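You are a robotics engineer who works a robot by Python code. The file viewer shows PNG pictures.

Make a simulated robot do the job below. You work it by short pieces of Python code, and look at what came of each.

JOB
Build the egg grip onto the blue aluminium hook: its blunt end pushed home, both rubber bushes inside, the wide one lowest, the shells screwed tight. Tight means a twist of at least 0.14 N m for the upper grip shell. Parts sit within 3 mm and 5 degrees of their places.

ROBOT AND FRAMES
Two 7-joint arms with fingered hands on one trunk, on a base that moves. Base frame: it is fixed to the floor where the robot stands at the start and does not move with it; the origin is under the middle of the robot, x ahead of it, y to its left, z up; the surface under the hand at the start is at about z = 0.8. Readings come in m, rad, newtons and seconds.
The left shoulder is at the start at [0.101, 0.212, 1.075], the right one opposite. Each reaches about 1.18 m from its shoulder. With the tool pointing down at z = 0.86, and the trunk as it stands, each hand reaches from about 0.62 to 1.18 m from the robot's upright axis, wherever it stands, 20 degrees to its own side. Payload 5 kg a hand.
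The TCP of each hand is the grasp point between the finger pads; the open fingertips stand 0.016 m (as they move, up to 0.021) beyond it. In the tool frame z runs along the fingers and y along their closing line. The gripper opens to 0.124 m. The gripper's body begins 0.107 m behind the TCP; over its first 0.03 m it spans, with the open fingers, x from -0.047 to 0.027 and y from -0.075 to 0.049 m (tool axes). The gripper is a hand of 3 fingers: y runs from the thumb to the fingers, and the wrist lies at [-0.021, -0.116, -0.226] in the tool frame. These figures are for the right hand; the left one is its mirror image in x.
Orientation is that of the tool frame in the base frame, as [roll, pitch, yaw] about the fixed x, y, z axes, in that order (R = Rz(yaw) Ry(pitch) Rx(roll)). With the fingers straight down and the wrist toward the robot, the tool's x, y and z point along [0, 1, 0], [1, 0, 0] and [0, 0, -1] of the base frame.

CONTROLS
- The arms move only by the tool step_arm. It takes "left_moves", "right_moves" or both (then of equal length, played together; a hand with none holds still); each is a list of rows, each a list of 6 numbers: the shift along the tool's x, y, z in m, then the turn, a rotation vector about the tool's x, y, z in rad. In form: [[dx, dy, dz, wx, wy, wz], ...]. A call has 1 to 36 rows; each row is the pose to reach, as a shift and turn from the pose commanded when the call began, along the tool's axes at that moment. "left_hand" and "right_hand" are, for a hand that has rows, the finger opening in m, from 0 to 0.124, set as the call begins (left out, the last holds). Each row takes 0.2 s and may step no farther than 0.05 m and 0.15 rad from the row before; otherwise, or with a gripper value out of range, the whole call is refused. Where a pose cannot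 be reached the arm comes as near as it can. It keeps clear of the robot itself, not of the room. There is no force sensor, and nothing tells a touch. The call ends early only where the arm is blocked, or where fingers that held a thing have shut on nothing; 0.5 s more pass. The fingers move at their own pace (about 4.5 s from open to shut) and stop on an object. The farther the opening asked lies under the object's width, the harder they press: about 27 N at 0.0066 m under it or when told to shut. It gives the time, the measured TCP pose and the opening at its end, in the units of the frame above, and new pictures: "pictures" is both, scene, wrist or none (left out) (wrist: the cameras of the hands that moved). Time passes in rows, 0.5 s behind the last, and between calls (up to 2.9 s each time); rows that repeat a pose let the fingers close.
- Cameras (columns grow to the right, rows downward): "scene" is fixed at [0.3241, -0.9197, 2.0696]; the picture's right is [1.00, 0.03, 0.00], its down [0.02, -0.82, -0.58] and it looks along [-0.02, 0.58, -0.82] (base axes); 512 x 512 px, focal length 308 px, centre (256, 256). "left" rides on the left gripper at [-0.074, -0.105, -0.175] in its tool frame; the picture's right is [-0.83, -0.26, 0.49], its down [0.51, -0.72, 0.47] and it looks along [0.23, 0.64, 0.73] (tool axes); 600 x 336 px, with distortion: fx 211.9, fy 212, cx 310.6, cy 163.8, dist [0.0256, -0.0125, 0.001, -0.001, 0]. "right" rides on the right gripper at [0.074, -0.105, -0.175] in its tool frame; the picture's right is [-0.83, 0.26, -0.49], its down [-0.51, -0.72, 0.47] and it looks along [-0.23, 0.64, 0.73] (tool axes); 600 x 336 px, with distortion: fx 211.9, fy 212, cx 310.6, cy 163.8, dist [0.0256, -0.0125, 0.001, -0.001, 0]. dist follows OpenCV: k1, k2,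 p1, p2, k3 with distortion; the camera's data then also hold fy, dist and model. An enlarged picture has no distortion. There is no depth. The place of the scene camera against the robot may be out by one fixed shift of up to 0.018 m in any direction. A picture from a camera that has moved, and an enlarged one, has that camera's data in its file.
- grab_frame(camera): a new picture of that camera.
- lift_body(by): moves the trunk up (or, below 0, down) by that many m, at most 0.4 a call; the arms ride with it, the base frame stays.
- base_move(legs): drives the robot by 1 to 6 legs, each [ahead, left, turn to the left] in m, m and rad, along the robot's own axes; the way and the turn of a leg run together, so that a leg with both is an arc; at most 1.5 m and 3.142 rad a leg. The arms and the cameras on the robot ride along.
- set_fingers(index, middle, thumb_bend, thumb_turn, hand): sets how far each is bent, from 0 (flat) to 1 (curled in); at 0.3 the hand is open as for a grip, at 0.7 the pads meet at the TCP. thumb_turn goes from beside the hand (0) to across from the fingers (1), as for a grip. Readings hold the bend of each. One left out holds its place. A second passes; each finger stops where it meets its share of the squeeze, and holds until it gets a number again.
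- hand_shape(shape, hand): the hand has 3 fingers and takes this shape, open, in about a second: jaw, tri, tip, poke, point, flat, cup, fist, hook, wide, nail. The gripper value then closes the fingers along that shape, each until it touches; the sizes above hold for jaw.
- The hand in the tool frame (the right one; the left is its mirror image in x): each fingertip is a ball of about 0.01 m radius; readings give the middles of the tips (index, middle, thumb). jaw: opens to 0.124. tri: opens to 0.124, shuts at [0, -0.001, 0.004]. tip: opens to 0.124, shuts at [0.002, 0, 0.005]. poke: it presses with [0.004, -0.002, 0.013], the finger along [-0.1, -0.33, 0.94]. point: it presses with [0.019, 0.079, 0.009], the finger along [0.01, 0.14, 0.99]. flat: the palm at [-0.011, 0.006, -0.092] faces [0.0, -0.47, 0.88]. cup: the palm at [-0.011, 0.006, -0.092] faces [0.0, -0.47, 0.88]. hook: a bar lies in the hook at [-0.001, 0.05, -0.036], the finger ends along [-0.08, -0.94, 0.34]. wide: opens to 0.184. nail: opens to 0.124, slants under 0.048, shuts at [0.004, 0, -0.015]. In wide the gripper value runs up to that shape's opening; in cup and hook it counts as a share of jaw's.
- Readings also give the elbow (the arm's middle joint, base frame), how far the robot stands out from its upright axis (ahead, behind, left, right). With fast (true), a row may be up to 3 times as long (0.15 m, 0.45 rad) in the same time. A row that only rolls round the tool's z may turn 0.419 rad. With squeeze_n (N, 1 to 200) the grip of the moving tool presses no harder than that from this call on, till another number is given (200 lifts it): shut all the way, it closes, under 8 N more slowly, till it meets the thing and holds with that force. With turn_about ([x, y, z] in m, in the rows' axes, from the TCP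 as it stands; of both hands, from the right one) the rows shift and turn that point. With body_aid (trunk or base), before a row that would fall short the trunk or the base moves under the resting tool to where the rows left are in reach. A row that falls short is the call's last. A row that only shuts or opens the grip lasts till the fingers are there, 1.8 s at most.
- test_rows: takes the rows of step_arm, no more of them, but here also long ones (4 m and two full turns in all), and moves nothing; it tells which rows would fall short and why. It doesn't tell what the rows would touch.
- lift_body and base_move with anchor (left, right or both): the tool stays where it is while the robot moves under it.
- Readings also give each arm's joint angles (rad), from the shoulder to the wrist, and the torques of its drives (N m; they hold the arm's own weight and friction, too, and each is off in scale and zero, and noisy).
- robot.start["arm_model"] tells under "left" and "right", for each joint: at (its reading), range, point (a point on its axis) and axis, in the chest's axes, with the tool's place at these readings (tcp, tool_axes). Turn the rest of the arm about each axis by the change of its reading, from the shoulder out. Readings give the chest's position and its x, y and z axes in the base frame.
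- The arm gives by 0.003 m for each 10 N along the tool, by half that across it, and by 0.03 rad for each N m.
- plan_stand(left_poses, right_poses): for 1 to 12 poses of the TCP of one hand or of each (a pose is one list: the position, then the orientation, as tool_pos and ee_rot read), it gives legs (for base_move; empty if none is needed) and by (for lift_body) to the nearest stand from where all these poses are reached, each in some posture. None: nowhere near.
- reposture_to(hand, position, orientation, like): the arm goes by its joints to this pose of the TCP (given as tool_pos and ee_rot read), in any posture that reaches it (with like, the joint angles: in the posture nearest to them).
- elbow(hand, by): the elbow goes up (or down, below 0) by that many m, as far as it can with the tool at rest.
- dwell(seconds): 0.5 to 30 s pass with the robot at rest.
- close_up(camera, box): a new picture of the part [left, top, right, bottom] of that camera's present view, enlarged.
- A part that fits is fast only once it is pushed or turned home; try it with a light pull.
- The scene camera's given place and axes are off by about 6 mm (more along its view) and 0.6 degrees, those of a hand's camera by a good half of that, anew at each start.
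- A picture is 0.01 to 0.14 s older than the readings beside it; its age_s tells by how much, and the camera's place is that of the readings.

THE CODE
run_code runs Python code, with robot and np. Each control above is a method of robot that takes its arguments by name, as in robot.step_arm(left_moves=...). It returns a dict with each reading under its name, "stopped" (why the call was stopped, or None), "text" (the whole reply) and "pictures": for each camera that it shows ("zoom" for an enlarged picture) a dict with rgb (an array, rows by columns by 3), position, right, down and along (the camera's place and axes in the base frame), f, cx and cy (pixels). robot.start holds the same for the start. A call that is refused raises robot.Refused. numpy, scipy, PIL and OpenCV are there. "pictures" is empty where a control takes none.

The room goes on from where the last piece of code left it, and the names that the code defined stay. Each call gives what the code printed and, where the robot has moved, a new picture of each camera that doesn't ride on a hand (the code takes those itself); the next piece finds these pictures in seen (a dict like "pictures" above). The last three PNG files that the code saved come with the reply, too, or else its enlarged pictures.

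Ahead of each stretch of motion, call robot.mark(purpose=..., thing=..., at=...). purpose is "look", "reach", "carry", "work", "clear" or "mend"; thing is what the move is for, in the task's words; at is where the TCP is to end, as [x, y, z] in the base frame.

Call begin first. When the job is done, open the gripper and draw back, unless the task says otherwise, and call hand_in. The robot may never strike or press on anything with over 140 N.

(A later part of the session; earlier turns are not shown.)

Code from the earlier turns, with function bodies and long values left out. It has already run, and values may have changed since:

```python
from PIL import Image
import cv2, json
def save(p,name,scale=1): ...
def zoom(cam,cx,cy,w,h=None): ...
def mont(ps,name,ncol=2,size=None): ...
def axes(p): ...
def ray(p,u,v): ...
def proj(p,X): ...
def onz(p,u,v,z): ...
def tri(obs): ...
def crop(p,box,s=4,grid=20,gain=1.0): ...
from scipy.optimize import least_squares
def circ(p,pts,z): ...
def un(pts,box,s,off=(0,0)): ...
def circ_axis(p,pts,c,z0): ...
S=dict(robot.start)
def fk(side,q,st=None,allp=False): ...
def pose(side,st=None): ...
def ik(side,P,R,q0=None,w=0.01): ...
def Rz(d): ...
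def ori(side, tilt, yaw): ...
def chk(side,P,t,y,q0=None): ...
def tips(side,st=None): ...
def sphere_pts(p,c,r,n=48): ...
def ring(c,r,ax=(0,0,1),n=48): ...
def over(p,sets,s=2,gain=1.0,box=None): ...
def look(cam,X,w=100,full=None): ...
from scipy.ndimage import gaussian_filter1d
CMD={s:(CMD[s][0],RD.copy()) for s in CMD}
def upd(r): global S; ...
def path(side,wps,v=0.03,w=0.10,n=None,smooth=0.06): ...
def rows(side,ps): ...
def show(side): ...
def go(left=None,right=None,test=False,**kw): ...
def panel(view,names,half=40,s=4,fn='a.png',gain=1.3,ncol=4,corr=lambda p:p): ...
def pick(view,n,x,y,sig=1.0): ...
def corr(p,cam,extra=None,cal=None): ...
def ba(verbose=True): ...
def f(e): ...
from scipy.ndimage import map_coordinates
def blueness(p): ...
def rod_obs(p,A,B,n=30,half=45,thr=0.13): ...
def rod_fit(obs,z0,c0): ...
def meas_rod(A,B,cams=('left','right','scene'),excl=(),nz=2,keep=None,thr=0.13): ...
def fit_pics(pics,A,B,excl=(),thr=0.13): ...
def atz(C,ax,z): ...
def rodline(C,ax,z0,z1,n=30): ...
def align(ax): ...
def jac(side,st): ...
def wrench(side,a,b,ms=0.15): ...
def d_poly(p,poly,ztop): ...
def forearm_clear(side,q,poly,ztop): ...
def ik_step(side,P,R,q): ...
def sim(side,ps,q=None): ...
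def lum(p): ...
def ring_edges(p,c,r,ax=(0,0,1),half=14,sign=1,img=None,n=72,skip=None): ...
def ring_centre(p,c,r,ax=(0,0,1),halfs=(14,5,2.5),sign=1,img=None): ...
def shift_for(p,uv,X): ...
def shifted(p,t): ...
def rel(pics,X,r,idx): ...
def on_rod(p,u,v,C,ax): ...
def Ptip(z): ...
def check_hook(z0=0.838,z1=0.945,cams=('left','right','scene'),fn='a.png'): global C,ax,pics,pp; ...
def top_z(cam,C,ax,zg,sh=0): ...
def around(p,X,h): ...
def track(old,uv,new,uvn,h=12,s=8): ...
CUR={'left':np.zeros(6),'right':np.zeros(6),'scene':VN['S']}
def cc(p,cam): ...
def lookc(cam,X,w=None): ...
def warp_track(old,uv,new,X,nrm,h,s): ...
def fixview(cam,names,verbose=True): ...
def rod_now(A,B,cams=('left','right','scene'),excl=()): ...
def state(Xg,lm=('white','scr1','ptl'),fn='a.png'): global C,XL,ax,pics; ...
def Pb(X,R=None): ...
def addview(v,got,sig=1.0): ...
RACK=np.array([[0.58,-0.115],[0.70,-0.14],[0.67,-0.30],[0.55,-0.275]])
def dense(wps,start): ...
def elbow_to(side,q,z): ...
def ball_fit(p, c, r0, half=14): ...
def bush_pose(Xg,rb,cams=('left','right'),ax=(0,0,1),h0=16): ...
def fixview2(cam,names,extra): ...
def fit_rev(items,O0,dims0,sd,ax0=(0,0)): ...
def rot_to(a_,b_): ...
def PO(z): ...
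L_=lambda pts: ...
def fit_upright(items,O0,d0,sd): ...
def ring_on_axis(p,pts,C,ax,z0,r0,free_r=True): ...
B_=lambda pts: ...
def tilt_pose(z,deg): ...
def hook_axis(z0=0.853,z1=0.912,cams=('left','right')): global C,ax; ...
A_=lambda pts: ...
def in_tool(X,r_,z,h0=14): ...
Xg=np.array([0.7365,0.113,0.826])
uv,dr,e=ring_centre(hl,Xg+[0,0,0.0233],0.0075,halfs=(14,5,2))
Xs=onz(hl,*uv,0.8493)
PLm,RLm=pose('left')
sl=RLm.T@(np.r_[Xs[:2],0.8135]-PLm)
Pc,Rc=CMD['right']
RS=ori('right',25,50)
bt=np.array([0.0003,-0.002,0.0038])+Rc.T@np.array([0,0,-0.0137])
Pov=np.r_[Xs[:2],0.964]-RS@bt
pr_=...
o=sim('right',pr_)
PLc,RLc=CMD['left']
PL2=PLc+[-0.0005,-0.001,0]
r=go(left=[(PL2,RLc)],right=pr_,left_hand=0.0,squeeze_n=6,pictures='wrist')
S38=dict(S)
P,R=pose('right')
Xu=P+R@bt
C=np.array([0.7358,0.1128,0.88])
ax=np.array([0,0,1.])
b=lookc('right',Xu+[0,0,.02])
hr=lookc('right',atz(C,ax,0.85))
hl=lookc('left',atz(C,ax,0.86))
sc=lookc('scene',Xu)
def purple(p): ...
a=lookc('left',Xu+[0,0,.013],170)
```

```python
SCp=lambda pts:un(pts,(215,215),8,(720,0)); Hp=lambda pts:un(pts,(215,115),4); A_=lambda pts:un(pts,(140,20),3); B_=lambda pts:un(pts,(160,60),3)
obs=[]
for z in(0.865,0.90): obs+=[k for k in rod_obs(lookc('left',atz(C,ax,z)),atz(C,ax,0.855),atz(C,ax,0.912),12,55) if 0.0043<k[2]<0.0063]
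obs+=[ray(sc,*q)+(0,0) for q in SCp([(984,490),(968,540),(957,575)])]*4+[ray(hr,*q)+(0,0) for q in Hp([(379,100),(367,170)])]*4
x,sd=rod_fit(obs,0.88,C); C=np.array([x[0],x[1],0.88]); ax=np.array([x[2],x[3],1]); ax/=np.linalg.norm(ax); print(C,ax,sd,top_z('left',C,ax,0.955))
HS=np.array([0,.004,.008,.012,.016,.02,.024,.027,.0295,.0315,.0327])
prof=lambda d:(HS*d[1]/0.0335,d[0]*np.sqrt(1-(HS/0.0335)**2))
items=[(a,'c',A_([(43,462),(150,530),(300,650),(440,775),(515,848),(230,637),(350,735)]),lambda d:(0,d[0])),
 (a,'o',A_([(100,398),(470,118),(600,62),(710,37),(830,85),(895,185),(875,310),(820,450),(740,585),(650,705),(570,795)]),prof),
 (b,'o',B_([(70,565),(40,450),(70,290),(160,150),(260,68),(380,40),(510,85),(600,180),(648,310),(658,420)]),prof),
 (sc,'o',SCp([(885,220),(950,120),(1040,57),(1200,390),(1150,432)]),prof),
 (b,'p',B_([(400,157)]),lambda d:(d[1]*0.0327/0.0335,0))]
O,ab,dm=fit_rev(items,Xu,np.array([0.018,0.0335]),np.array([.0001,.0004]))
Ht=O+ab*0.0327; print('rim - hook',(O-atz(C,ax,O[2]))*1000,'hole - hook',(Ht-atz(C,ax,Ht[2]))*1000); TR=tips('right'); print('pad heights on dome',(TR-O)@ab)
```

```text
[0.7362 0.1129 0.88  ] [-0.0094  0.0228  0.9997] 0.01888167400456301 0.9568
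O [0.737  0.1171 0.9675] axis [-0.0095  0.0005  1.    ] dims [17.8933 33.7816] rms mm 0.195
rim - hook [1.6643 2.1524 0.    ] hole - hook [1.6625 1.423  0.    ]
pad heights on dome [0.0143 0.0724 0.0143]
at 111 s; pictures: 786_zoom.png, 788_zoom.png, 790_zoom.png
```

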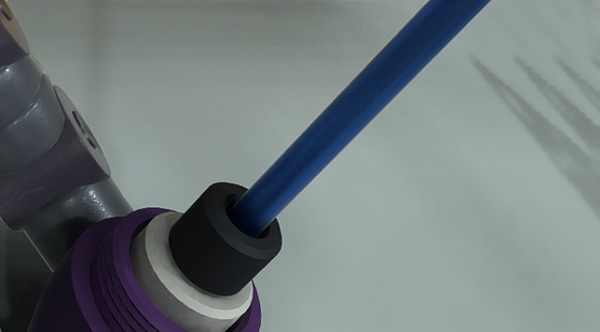

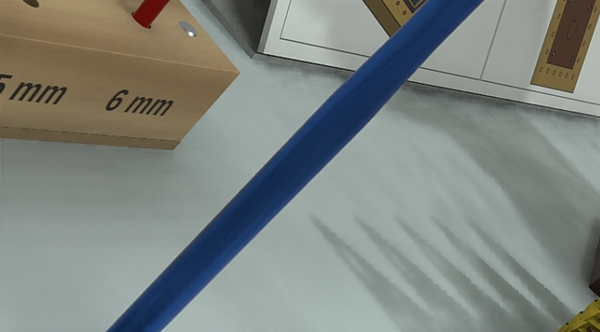

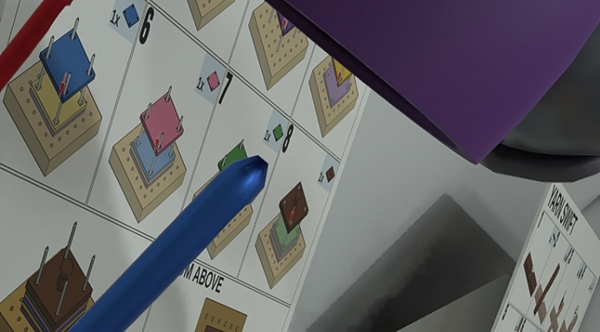

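```python
ax=np.array([-0.007,0.015,1.]); ax/=np.linalg.norm(ax); C=np.array([0.7362,0.1129,0.88])
Pc,Rc=CMD['right']; ot=Rc.T@(O-[0.0005,0,0.0005]-Pc); RB=rot_to(ab,ax)@Rc
pr_=[(PO(z),RB) for z in(0.964,0.957,0.948,0.940,0.935,0.931,0.927,0.923,0.919,0.917)]
robot.mark(purpose='carry',thing='upper grip shell',at=PO(0.833).tolist())
r=go(right=pr_); S39=dict(S); print(wrench('right',S38,S39))
save(robot.grab_frame(camera='left')['pictures']['left'],'b.png',2)
a=lookc('left',atz(C,ax,0.933),160); b=lookc('right',atz(C,ax,0.94)); hl=lookc('left',atz(C,ax,0.86)); hr=lookc('right',atz(C,ax,0.83))
sets=[rodline(C,ax,0.856,0.956,11)]
mont([over(p,sets,1,1.3) for p in(a,b,hl,hr)],'a.png')
```

```text
right pos [0.7377 0.1098 0.9331] err mm [-0.1 -1.1 -1. ] rot err [-0.0023 -0.0004 -0.0028] gap 0.028 
  tips [[0.0018, 0.0234, 0.0048], [-0.0121, -0.0048, -0.0659], [0.0006, -0.0258, 0.0044]] bend [0.6, 0.98, 0.61, 1.0] 
  q [2.264, 0.546, -1.527, 1.663, -1.299, 0.922, -2.812] tau [38.2, 0.91, 14.42, 0.5, 0.51, -1.09, 0.1] elbow [0.527, -0.4301, 1.0996] chest [0.0843, -0.0003, 1.0874]
t 113.5 rows 10
(array([ 0.25,  1.64, -0.5 , -0.07,  0.13,  0.04]), array([0.6 , 0.7 , 0.63, 0.13, 0.11, 0.12]))
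a.png [(600, 332), (600, 332), (600, 332), (600, 332)]
at 114 s; pictures: scene, b.png, a.png
```

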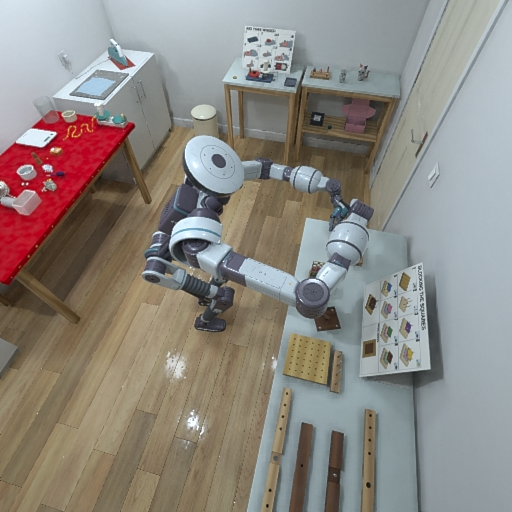

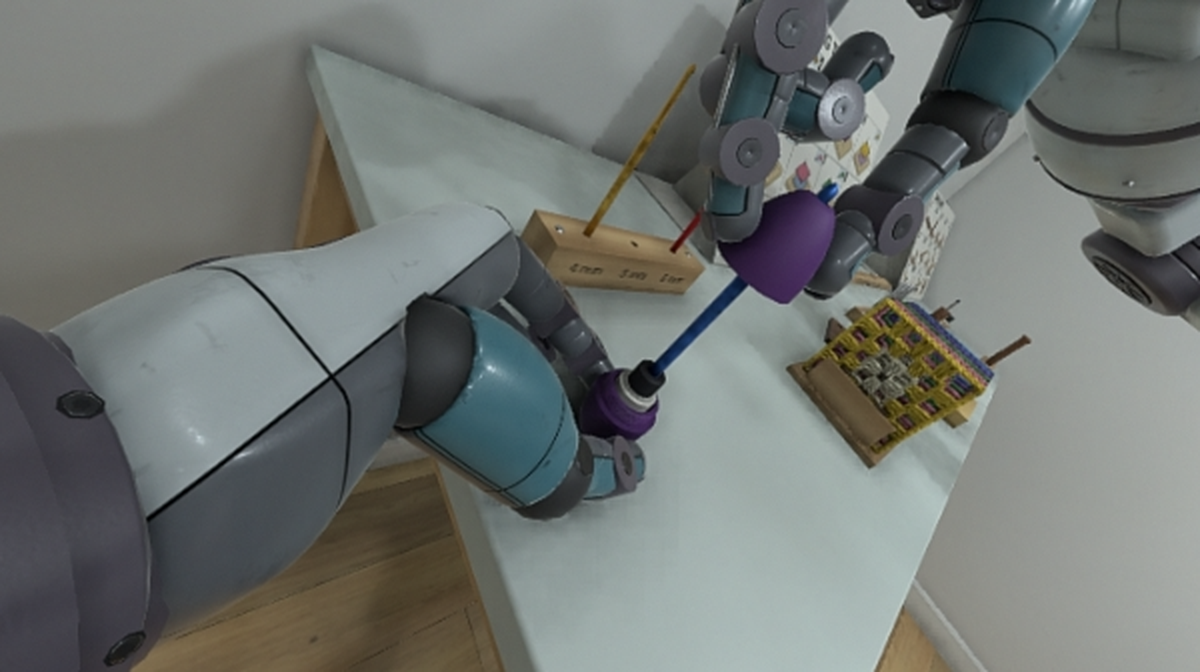

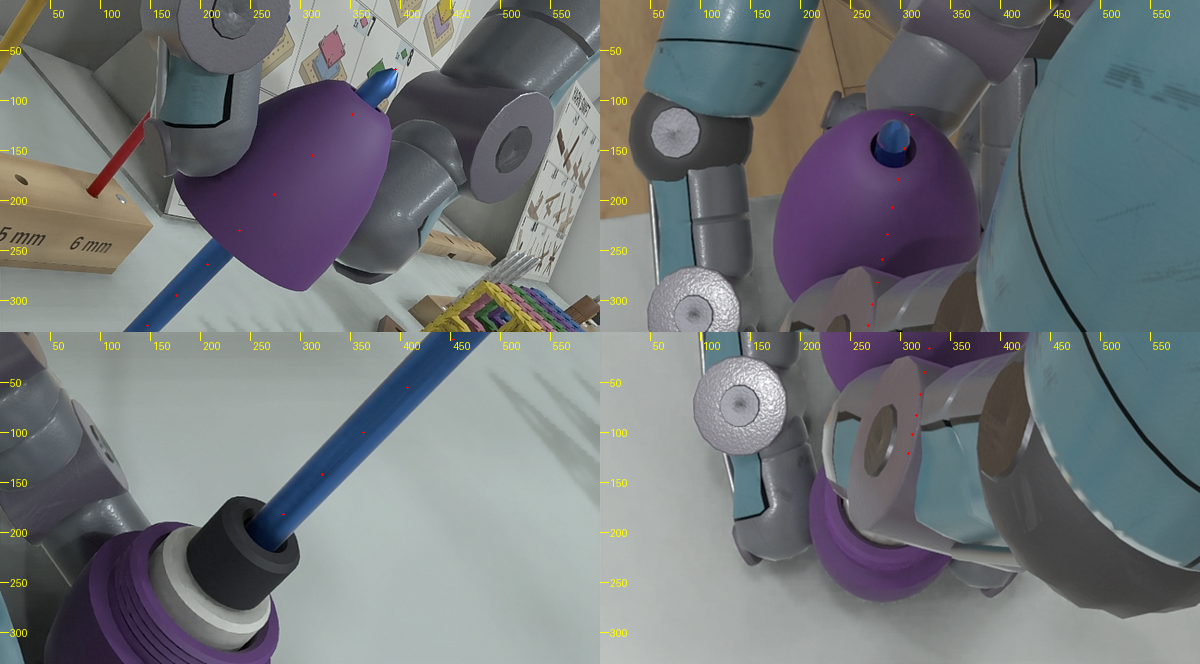

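```python
def avg_state(n=25):
    T={'left':[],'right':[]}
    for _ in range(n):
        r_=robot.grab_frame(camera='left')
        for s in T: T[s].append(r_[s+'_joint torques'])
    st=dict(S); st.update({s+'_joint torques':np.mean(T[s],0) for s in T}); st['sd']={s:np.std(T[s],0) for s in T}; st['clock']=r_['clock']; return st
try:
    A39=avg_state(8); print(A39['sd'],A39['clock'])
except Exception as e: print('no torques',e)
pr_=[(PO(z),RB) for z in(0.912,0.901,0.887,0.873,0.861,0.852,0.845,0.840,0.836,0.834,0.833)]
t=go(right=pr_,test=True)
if 'every row is in reach' in t:
    r=go(right=pr_); S40=dict(S); print(wrench('right',S39,S40),wrench('left',S39,S40))
    save(robot.grab_frame(camera='left')['pictures']['left'],'b.png',2)
    a=lookc('left',atz(C,ax,0.94)); b=lookc('right',atz(C,ax,0.94)); hl=lookc('left',atz(C,ax,0.838)); hr=lookc('right',atz(C,ax,0.845))
    mont([over(p,sets,1,1.4) for p in(a,b,hl,hr)],'a.png')
```

```text
no torques 'left_joint torques'
every row is in reach
right fingertips at the last pose, as now bent (base frame): [[0.752, 0.129, 0.846], [0.768, 0.081, 0.905], [0.721, 0.091, 0.847]]
right pos [0.7401 0.1095 0.85  ] err mm [ 1.7 -0.1 -0.1] rot err [-0.0023 -0.0004 -0.0028] gap 0.0282 
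  tips [[0.0018, 0.0234, 0.0048], [-0.0121, -0.0048, -0.0659], [0.0006, -0.0258, 0.0044]] bend [0.61, 0.98, 0.61, 1.0] 
  q [2.168, 0.55, -1.569, 1.667, -1.368, 0.84, -2.843] tau [38.07, 0.51, 13.65, 1.09, 0.45, -0.82, 0.03] elbow [0.5279, -0.431, 1.0568] chest [0.0844, -0.0003, 1.0873]
t 116.2 rows 11
(array([ 0.84,  0.13,  0.74,  0.07,  0.07, -0.02]), array([0.61, 0.72, 0.65, 0.13, 0.11, 0.12])) (array([ 0.21, -0.09, -1.18,  0.01, -0.03,  0.04]), array([0.65, 0.75, 0.52, 0.13, 0.09, 0.14]))
a.png [(600, 332), (600, 332), (600, 332), (600, 332)]
at 116 s; pictures: scene, b.png, a.png
```

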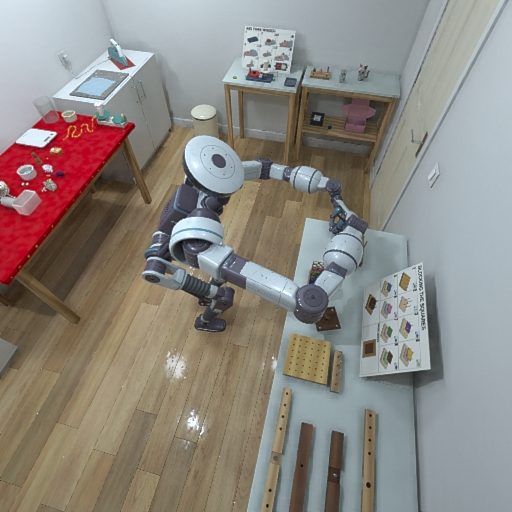

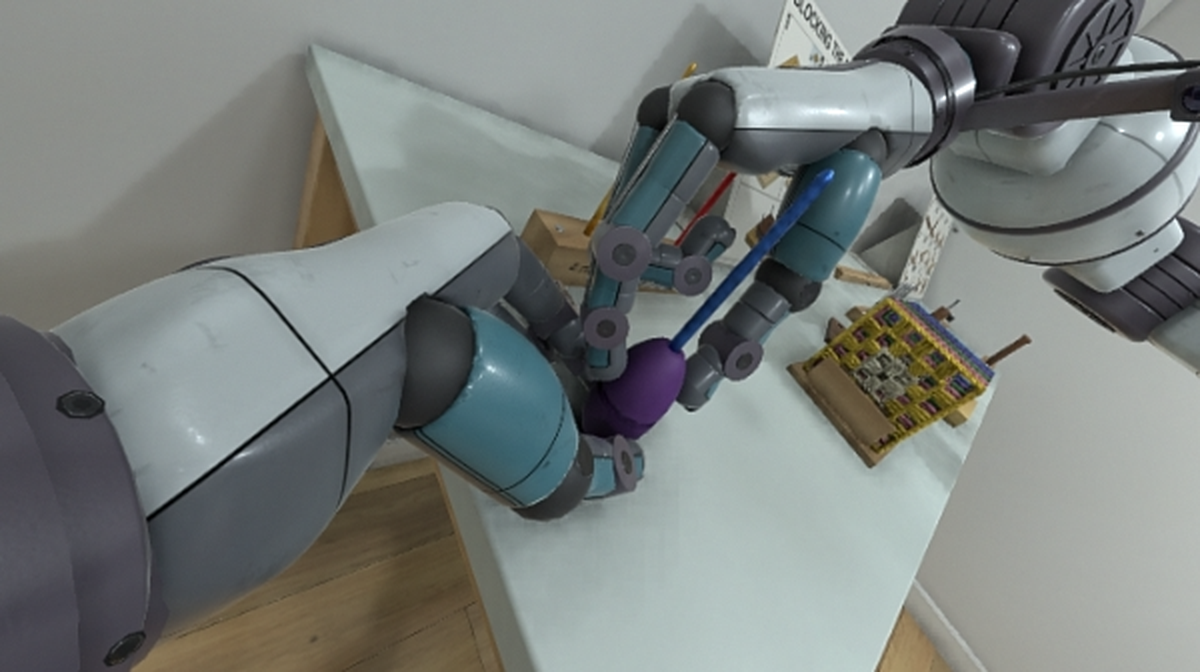

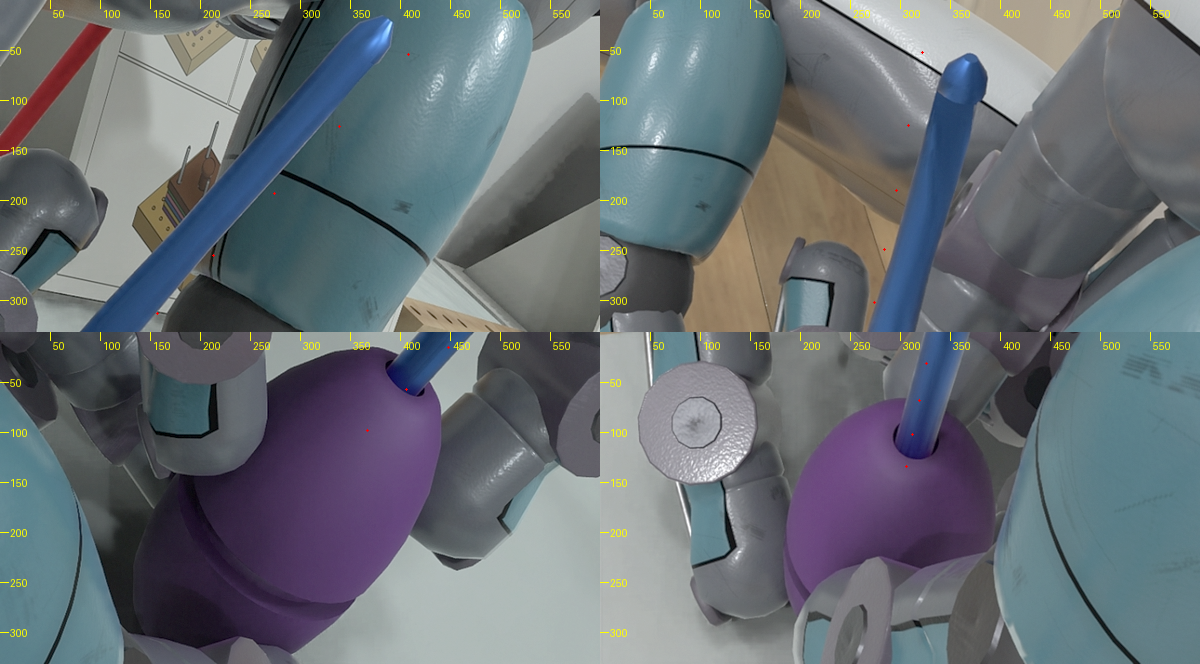

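```python
def asm(fn='a.png',zd=None):
    """hook axis from both hand cameras, and how far the dome's top hole is under the hook's tip"""
    global C,ax,ZD,hl
    fixview('left',['pbl','scr2','scr1','ptl'],False); CUR['right']=np.zeros(6)
    pics=[(cam,lookc(cam,atz(C,ax,z),120)) for cam in('left','right') for z in(0.885,0.93)]
    for it in range(2):
        obs=[]
        for cam,p in pics: obs+=[k for k in rod_obs(p,atz(C,ax,0.872),atz(C,ax,0.937),24,70) if 0.0040<k[2]<0.0066]
        x,sd=rod_fit(obs,0.88,C); C=np.array([x[0],x[1],0.88]); ax=np.array([x[2],x[3],1]); ax/=np.linalg.norm(ax)
    tz=top_z('left',C,ax,0.955); zd=zd or ZD
    ph=lookc('left',atz(C,ax,zd)); pu=purple(ph)
    zs=np.arange(zd-0.012,zd+0.01,0.00005); U=proj(ph,[atz(C,ax,z) for z in zs]); v=map_coordinates(pu,[U[:,1],U[:,0]],order=1); k=np.where(v>0.03)[0]; k=k[0]+np.argmax(np.r_[np.diff(k)>3,True])
    o,d=ray(ph,*U[k]); f=least_squares(lambda z:[np.linalg.norm(o+d*((atz(C,ax,z[0])-o)@ax)/(d@ax)-atz(C,ax,z[0]))-0.0037],[zs[k]+0.002],x_scale=1e-3); ZD=float(f.x[0])
    P,R=pose('right'); PLm,RLm=pose('left'); TR=tips('right'); TL=tips('left')
    print('axis',C,ax,'n',len(obs),'sd',round(sd,2),'hook top',tz,'dome top',round(ZD,4),'STICKOUT',round((tz-ZD)/ax[2]*1000,2))
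    zp=(TR[0,2]+TR[2,2])/2; print(' axis in right tool',R.T@(atz(C,ax,zp)-P),'pads above dome rim',round(zp-ZD+0.0327,4),' shell in left tool',RLm.T@(atz(C,ax,(TL[0,2]+TL[2,2])/2)-PLm),'shell xy',atz(C,ax,0.815)[:2])
    hl=lookc('left',atz(C,ax,0.832)); hr=lookc('right',atz(C,ax,0.845)); ht=lookc('left',atz(C,ax,0.948)); hrt=lookc('right',atz(C,ax,0.948))
    mont([crop(hl,(140,20,460,332),2,20,2.0),crop(hr,(140,20,460,332),2,20,1.5),crop(ht,(220,86,380,246),2,20,1.3),crop(hrt,(220,86,380,246),2,20,1.3)],fn)
asm(zd=0.866)
```

```text
left 1 view fix [-0.8  0.4  0.2 -2.1 -4.6 -0.1] res [-0.3  0.2]
axis [0.7392 0.1123 0.88  ] [ 0.0321 -0.0109  0.9994] n 53 sd 0.02 hook top 0.9664 dome top 0.8663 STICKOUT 100.15
 axis in right tool [0.0017 0.0012 0.0048] pads above dome rim 0.0127  shell in left tool [-0.0014  0.0016  0.0019] shell xy [0.7371 0.113 ]
a.png [(640, 624), (640, 624), (320, 320), (320, 320)]
at 116 s; pictures: a.png
```

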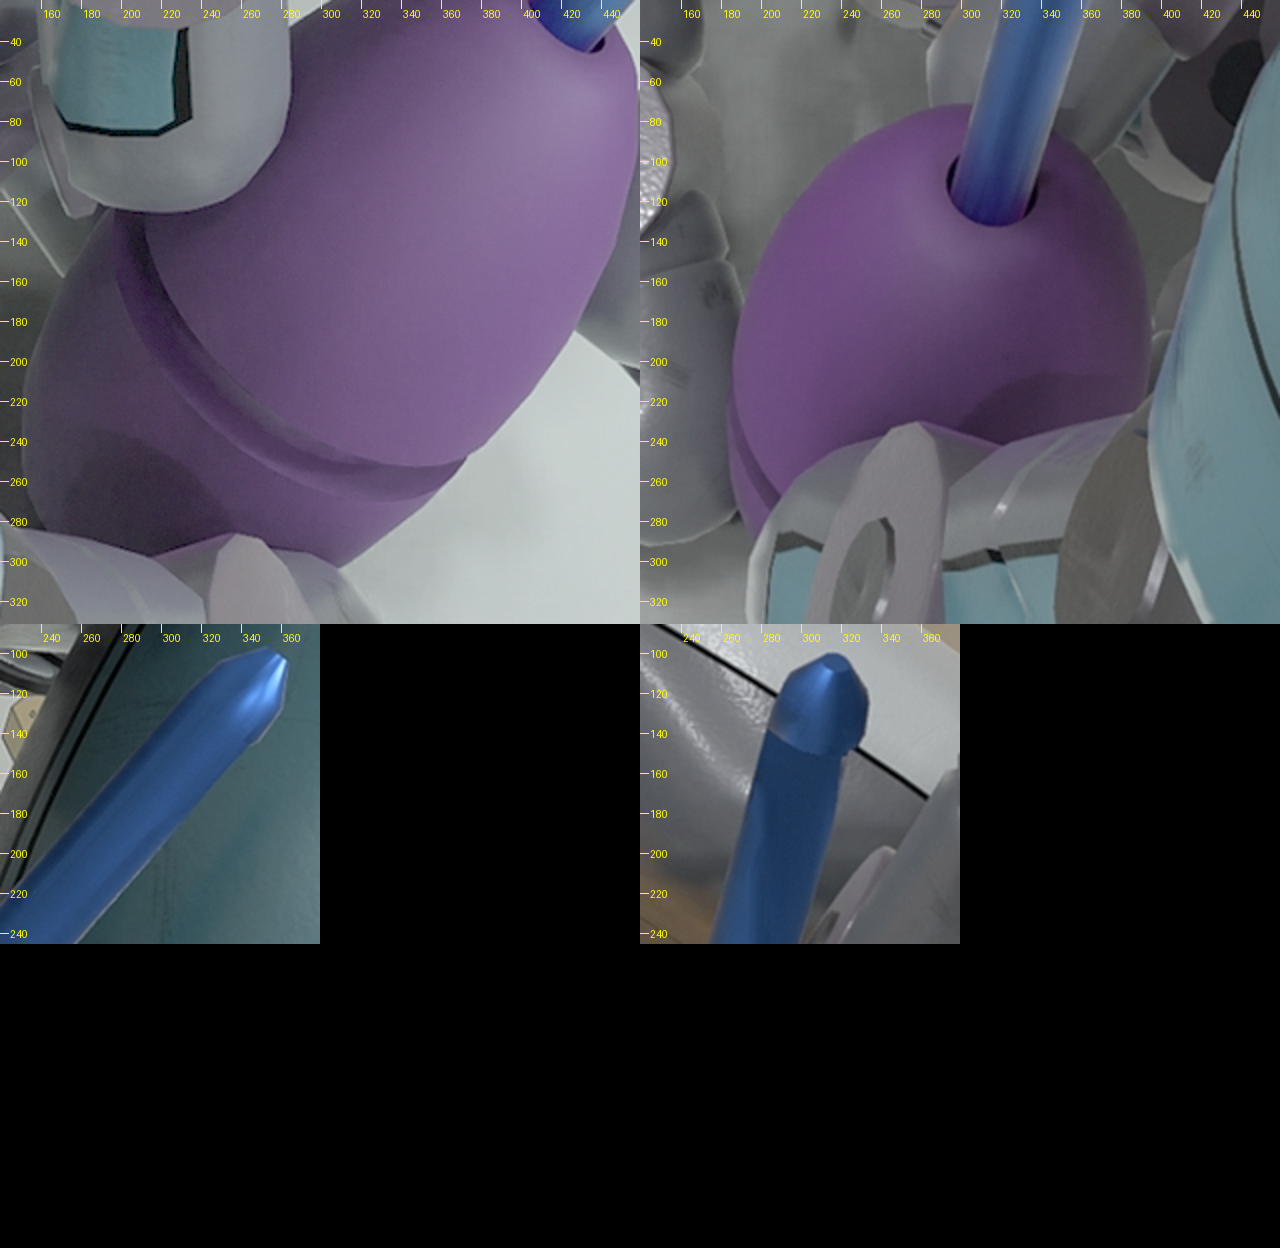

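```python
def gap_meas(p,show=True):
    d=p['position'][:2]-C[:2]; h0=np.arctan2(d[1],d[0]); an=h0+np.radians(np.arange(-25,45,1.)); zs=np.arange(0.818,0.842,0.00005)
    e1=np.cross([0,1,0],ax); e1/=np.linalg.norm(e1); e2=np.cross(ax,e1); img=np.log(cv2.GaussianBlur(np.asarray(p['rgb']).astype(float).sum(2),(0,0),0.6)+15)
    M=[]
    for z in zs:
        U=proj(p,atz(C,ax,z)+0.018*(np.outer(np.cos(an),e1)+np.outer(np.sin(an),e2))); M.append(map_coordinates(img,[U[:,1],U[:,0]],order=1))
    M=np.array(M); g=gaussian_filter1d(M.mean(1),3,order=1)
    from scipy.signal import find_peaks
    pk,_=find_peaks(np.abs(g),height=np.abs(g).max()*0.25); print('edges',[(round(zs[k],4).item(),round(g[k]*100,1).item()) for k in pk])
    V=(M[::-1]-M.min())/(M.max()-M.min())*255; return cv2.resize(np.dstack([V]*3).astype(np.uint8),(280,480))
CUR['left']=np.array([-0.2,0.7,0.7,-2.6,-1.4,-0.2])/1000
hl=lookc('left',atz(C,ax,0.832)); mont([gap_meas(hl),crop(hl,(180,100,400,300),3,20,2.0)],'a.png')
for y0,y1 in((50,-60),):
    Pc,Rc=CMD['right']; piv=np.array([0.0012,-0.0005,0.0046]); cen=Pc+Rc@piv
    ps=[(cen-Rz(-d)@Rc@piv,Rz(-d)@Rc) for d in np.arange(0,150.1,7.5)]
    o=sim('right',ps)
    PLm,RLm=pose('left'); camL=PLm+RLm@np.array([-0.074,-0.105,-0.175]); wL=PLm+RLm@np.array([0.021,-0.116,-0.226])
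    for d,(p,R),k in list(zip(np.arange(0,150.1,7.5),ps,o))[::2]:
        w=p+R@np.array([-0.021,-0.116,-0.226]); c_=p+R@np.array([0.074,-0.105,-0.175])
        print(50-d,np.round(k[0],2),round(k[1],3),'rack',round(forearm_clear('right',k[0],RACK,0.91),3),'wrist-camL',round(np.linalg.norm(w-camL),3),'cam-camL',round(np.linalg.norm(c_-camL),3),'w-w',round(np.linalg.norm(w-wL),3))
    go(right=ps[1:],test=True)
```

```text
edges [(0.8212, -0.9), (0.8215, -0.8), (0.824, 0.6), (0.8292, 0.8), (0.8301, -1.4), (0.8327, 1.1), (0.8335, 0.7), (0.8346, 1.8)]
a.png [(280, 480), (660, 600)]
50.0 [ 2.17  0.55 -1.57  1.67 -1.37  0.84 -2.84] 0.0 rack 0.07 wrist-camL 0.343 cam-camL 0.266 w-w 0.438
35.0 [ 2.25  0.59 -1.67  1.79 -1.64  0.74 -2.36] 0.0 rack 0.079 wrist-camL 0.339 cam-camL 0.253 w-w 0.437
20.0 [ 2.29  0.59 -1.72  1.89 -1.96  0.79 -1.85] 0.0 rack 0.084 wrist-camL 0.33 cam-camL 0.236 w-w 0.431
5.0 [ 2.28  0.57 -1.72  1.97 -2.18  0.98 -1.45] 0.0 rack 0.083 wrist-camL 0.315 cam-camL 0.216 w-w 0.419
-10.0 [ 2.28  0.52 -1.71  2.01 -2.29  1.2  -1.15] 0.0 rack 0.083 wrist-camL 0.296 cam-camL 0.194 w-w 0.401
-25.0 [ 2.27  0.44 -1.7   2.02 -2.32  1.43 -0.89] 0.0 rack 0.088 wrist-camL 0.272 cam-camL 0.171 w-w 0.377
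-40.0 [ 2.26  0.36 -1.69  1.98 -2.29  1.65 -0.66] 0.0 rack 0.092 wrist-camL 0.245 cam-camL 0.149 w-w 0.349
-55.0 [ 2.25  0.27 -1.67  1.91 -2.23  1.84 -0.45] 0.0 rack 0.098 wrist-camL 0.214 cam-camL 0.129 w-w 0.318
-70.0 [ 2.22  0.18 -1.64  1.81 -2.15  2.01 -0.26] 0.0 rack 0.107 wrist-camL 0.182 cam-camL 0.114 w-w 0.285
-85.0 [ 2.32  0.1  -1.75  1.69 -1.91  2.01  0.01] 0.005 rack 0.143 wrist-camL 0.15 cam-camL 0.108 w-w 0.251
-100.0 [ 2.38  0.01 -1.83  1.55 -1.69  2.01  0.22] 0.003 rack 0.167 wrist-camL 0.12 cam-camL 0.113 w-w 0.22
every row is in reach
right fingertips at the last pose, as now bent (base frame): [[0.734, 0.087, 0.846], [0.696, 0.121, 0.905], [0.741, 0.136, 0.847]]
at 116 s; pictures: scene, a.png
```

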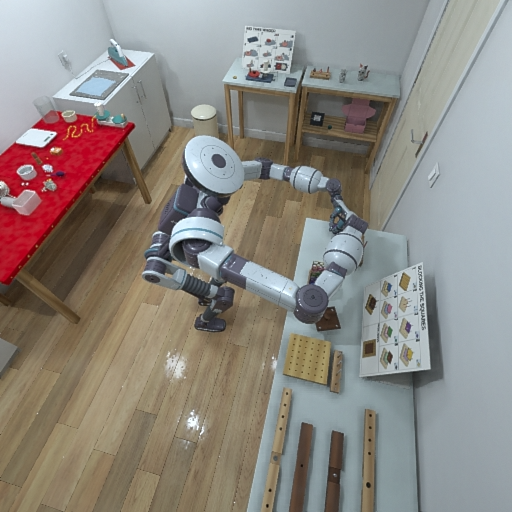

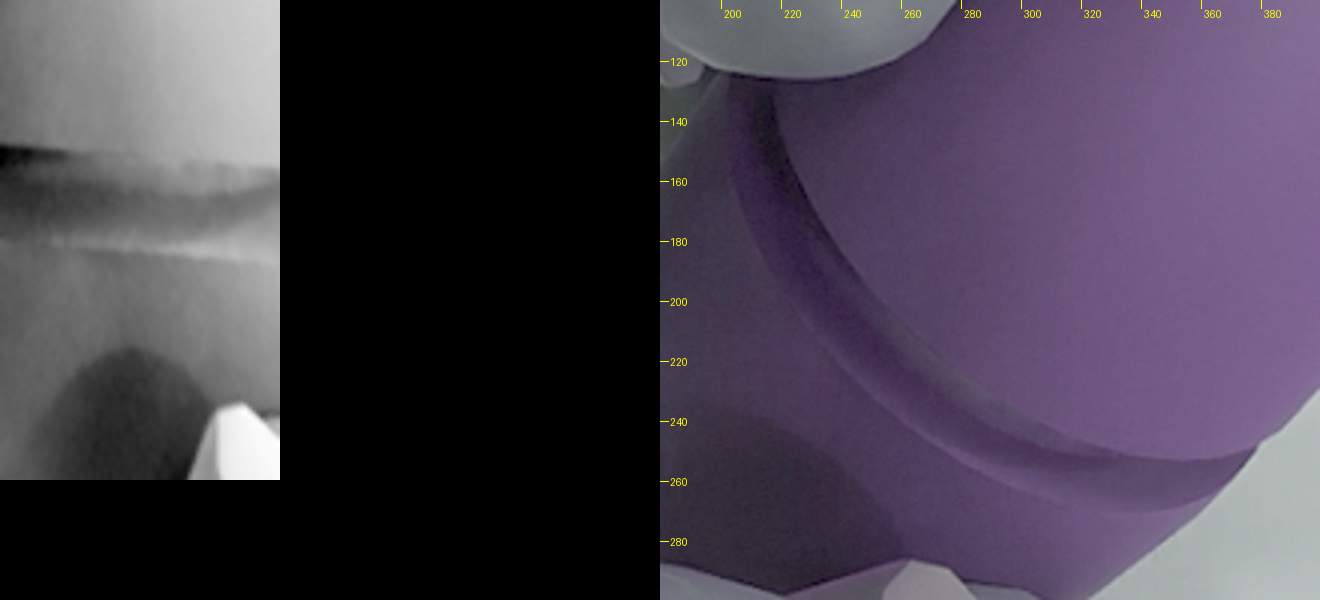

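```python
PIV=np.array([0.0015,-0.0008,0.0045]); CEN=np.array([0.7366,0.1122])
def spose(yaw,z,cen=None):
    R=ori('right',25,yaw); return (np.r_[CEN if cen is None else cen,z]-R@PIV,R)
def sweep(y0,y1,z0,z1,step=8.2):
    n=int(np.ceil(abs(y1-y0)/step))+1; v=np.ones(n); v[0]=v[-1]=0.5; s=np.cumsum(v)/v.sum()
    return [spose(y0+(y1-y0)*u,z0+(z1-z0)*u) for u in s]
Pc,Rc=CMD['right']; z0=(Pc+Rc@PIV)[2]; print(Pc+Rc@PIV)
pr_=[spose(50,z0-0.0012),spose(49,z0-0.0022)]+sweep(49,-65,z0-0.0022,z0-0.003); ZP=z0-0.003
robot.mark(purpose='work',thing='upper grip shell',at=pr_[-1][0].tolist())
r=go(left=[CMD['left']],right=pr_,left_hand=0.0,right_hand=0.0,squeeze_n=10); S41=dict(S); print(wrench('left',S40,S41))
def asm(fn='a.png'):
    global C,ax,hl
    CUR['left']=np.zeros(6); CUR['right']=np.zeros(6)
    C=np.r_[CEN,0.88]; ax=np.array([0,0,1.])
    pics=[(cam,lookc(cam,atz(C,ax,z),130)) for cam in('left','right') for z in(0.885,0.93)]
    for it in range(2):
        obs=[]; cnt=[]
        for cam,p in pics:
            o=[k for k in rod_obs(p,atz(C,ax,0.872),atz(C,ax,0.937),24,60 if it==0 else 35,thr=0.17) if 0.0038<k[2]<0.0066]; obs+=o; cnt.append(len(o))
        x,sd=rod_fit(obs,0.88,C)
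        if np.hypot(x[2],x[3])<0.2: C=np.array([x[0],x[1],0.88]); ax=np.array([x[2],x[3],1]); ax/=np.linalg.norm(ax)
    P,R=pose('right'); PLm,RLm=pose('left'); TR=tips('right'); TL=tips('left')
    print('axis',C,ax,cnt,'sd',round(sd,2))
    zp=(TR[0,2]+TR[2,2])/2; print(' axis in right tool',R.T@(atz(C,ax,zp)-P),'pads z',round(zp,4),' shell in left tool',RLm.T@(atz(C,ax,(TL[0,2]+TL[2,2])/2)-PLm),'shell xy',atz(C,ax,0.815)[:2])
    hl=lookc('left',atz(C,ax,0.832)); hr=lookc('right',atz(C,ax,0.845)); ht=lookc('left',atz(C,ax,0.948)); hrt=lookc('right',atz(C,ax,0.948))
    g=gap_meas(hl); M=np.zeros((1104,1280,3),np.uint8)
    M[:624,:640]=crop(hl,(140,20,460,332),2,20,2.0); M[:624,640:]=crop(hr,(140,20,460,332),2,20,1.5); M[624:,:280]=g
    M[624:944,300:620]=crop(ht,(220,86,380,246),2,20,1.3); M[624:944,640:960]=crop(hrt,(220,86,380,246),2,20,1.3)
    Image.fromarray(M).save(fn); save(robot.grab_frame(camera='left')['pictures']['left'],'b.png',1.5)
asm()
```

```text
[0.7353 0.1111 0.8466]
left pos [0.7374 0.1153 0.8134] err mm [-1.1  0.1 -1.1] rot err [0.007  0.0012 0.0042] gap 0.0267 
  tips [[-0.001, 0.0238, 0.0047], [0.0118, -0.0022, -0.0712], [-0.0002, -0.0213, 0.0037]] bend [0.6, 1.0, 0.62, 1.0] 
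  q [1.396, 0.855, -0.782, 1.63, 2.115, -0.974, 0.155] tau [40.53, 15.74, 18.95, 10.31, 2.8, 0.49, 0.06] elbow [0.3476, 0.558, 0.8527] chest [0.0843, -0.0003, 1.0877]
right pos [0.7355 0.1089 0.8484] err mm [ 1.5 -1.2  1.4] rot err [ 0.0012 -0.0013  0.0009] gap 0.028 
  tips [[0.0016, 0.0222, 0.0052], [-0.0131, -0.0028, -0.071], [0.0012, -0.0261, 0.0028]] bend [0.62, 1.0, 0.6, 1.0] 
  q [2.377, 0.185, -1.808, 1.85, -2.054, 1.822, -0.232] tau [33.26, 2.76, 11.46, -0.82, -0.32, 0.45, 0.07] elbow [0.5746, -0.2683, 1.147] chest [0.0843, -0.0003, 1.0877]
t 120.6 rows 17
(array([ 1.  , -0.27, -4.22, -0.02,  0.03, -0.05]), array([0.65, 0.75, 0.52, 0.13, 0.09, 0.14]))
axis [0.7407 0.1115 0.88  ] [0.0645 0.0124 0.9978] [16, 17, 19, 20] sd 0.02
 axis in right tool [ 0.002  -0.0007  0.0043] pads z 0.8454  shell in left tool [-0.0008  0.0014  0.0047] shell xy [0.7365 0.1107]
edges [(0.821, -0.9), (0.8222, 0.7), (0.8237, 1.0), (0.8283, -1.2), (0.8326, 1.8)]
at 121 s; pictures: scene, a.png, b.png
```

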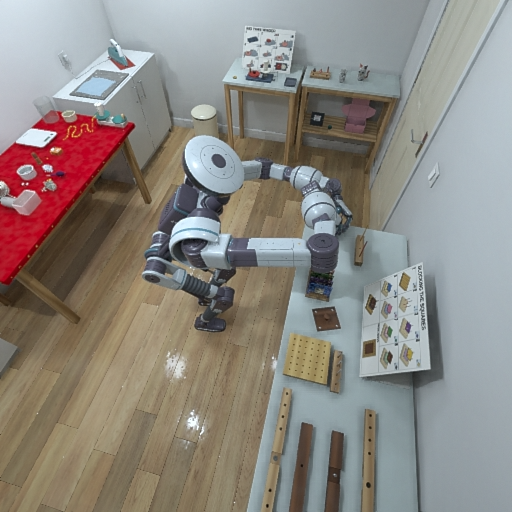

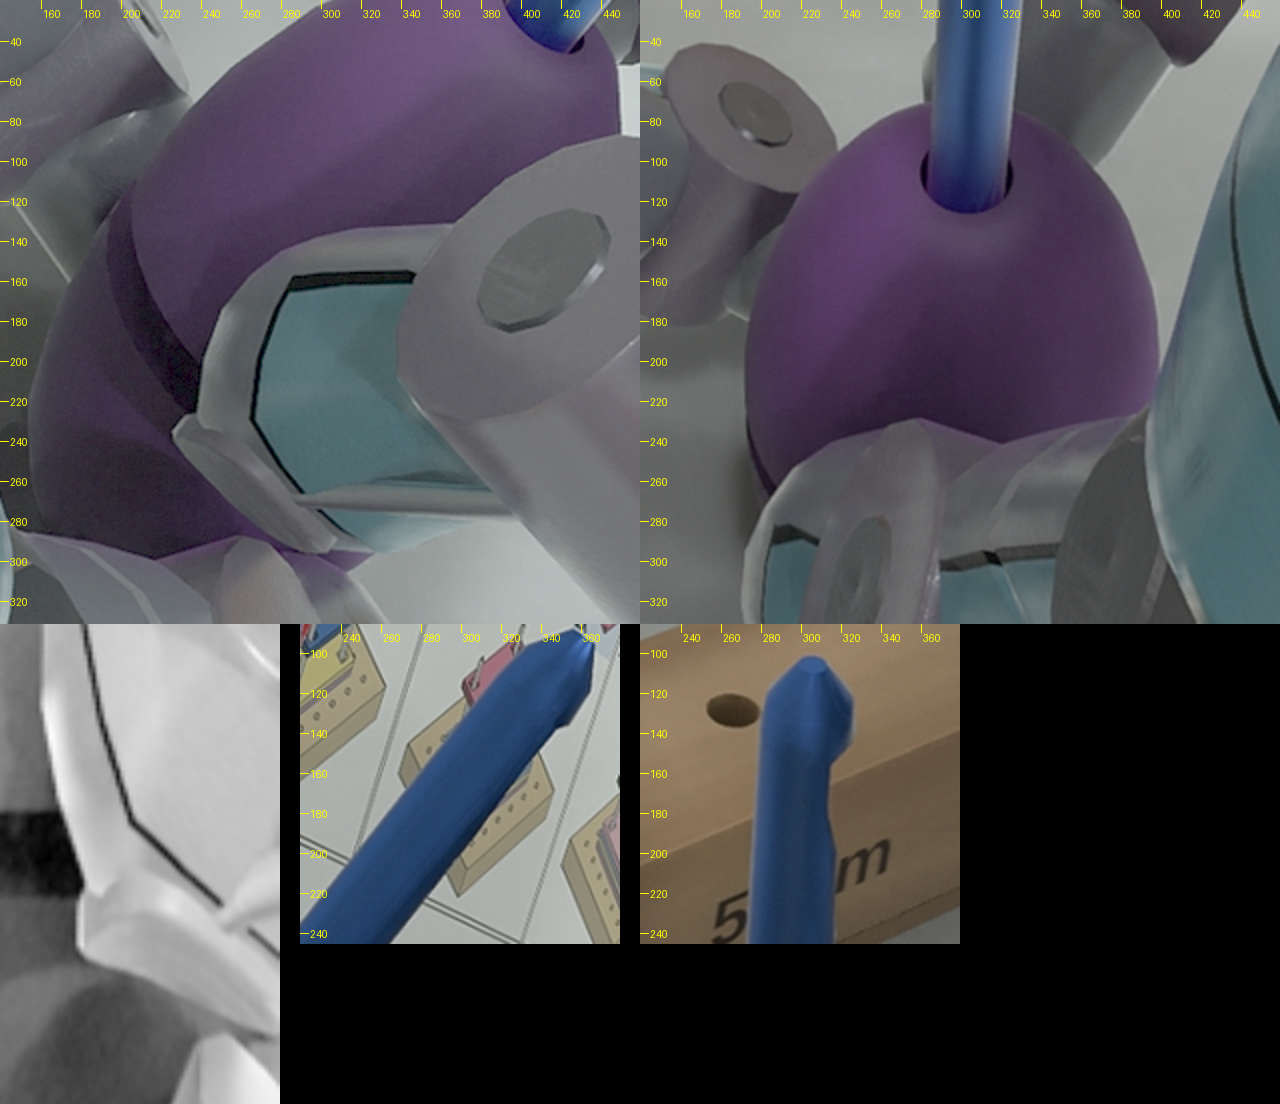

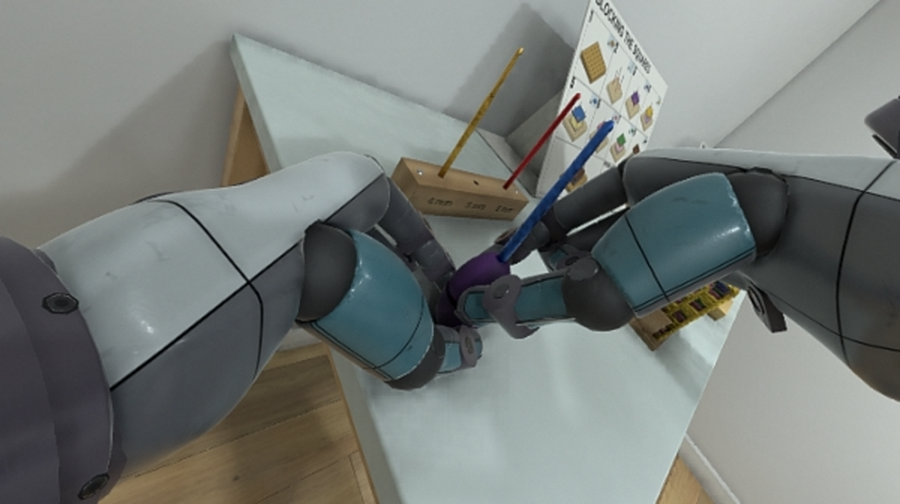

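```python
CEN=np.array([0.7352,0.1118]); ZP=0.8455
Pc,Rc=CMD['right']
pr_=[spose(-65,ZP),spose(-65,ZP)]+sweep(-65,52,ZP,ZP)
r=go(left=[CMD['left']],right=pr_,left_hand=0.040,right_hand=0.043); S42=dict(S)
asm()
```

```text
left pos [0.7369 0.115  0.8138] err mm [-1.6 -0.2 -0.7] rot err [ 0.0061 -0.0003  0.0048] gap 0.0398 
  tips [[-0.0005, 0.0306, 0.0048], [0.0127, -0.0044, -0.0576], [-0.0003, -0.0308, 0.0036]] bend [0.56, 0.93, 0.57, 1.0] 
  q [1.398, 0.855, -0.78, 1.634, 2.114, -0.972, 0.157] tau [36.74, 15.95, 16.47, 8.52, 1.55, 0.41, -0.2] elbow [0.3451, 0.5581, 0.8489] chest [0.0855, -0.0002, 1.0863]
right pos [0.7409 0.1088 0.849 ] err mm [ 2.6 -1.6  0.1] rot err [-0.0021 -0.0064 -0.0055] gap 0.0433 
  tips [[0.0005, 0.0318, 0.0057], [-0.0129, -0.0048, -0.0562], [-0.0001, -0.033, 0.0032]] bend [0.55, 0.93, 0.56, 1.0] 
  q [2.32, 0.538, -1.78, 1.658, -1.166, 0.698, -2.965] tau [38.37, -0.18, 13.97, -0.32, 0.65, -1.02, 0.11] elbow [0.5282, -0.4278, 1.1119] chest [0.0855, -0.0002, 1.0863]
t 125.2 rows 18
axis [0.7351 0.1115 0.88  ] [0.0004 0.0001 1.    ] [17, 14, 21, 18] sd 0.02
 axis in right tool [ 0.004  -0.0015  0.0062] pads z 0.845  shell in left tool [-0.0004  0.0002  0.0042] shell xy [0.7351 0.1115]
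edges [(0.8268, -1.4), (0.8304, 3.5)]
at 125 s; pictures: scene, a.png, b.png
```

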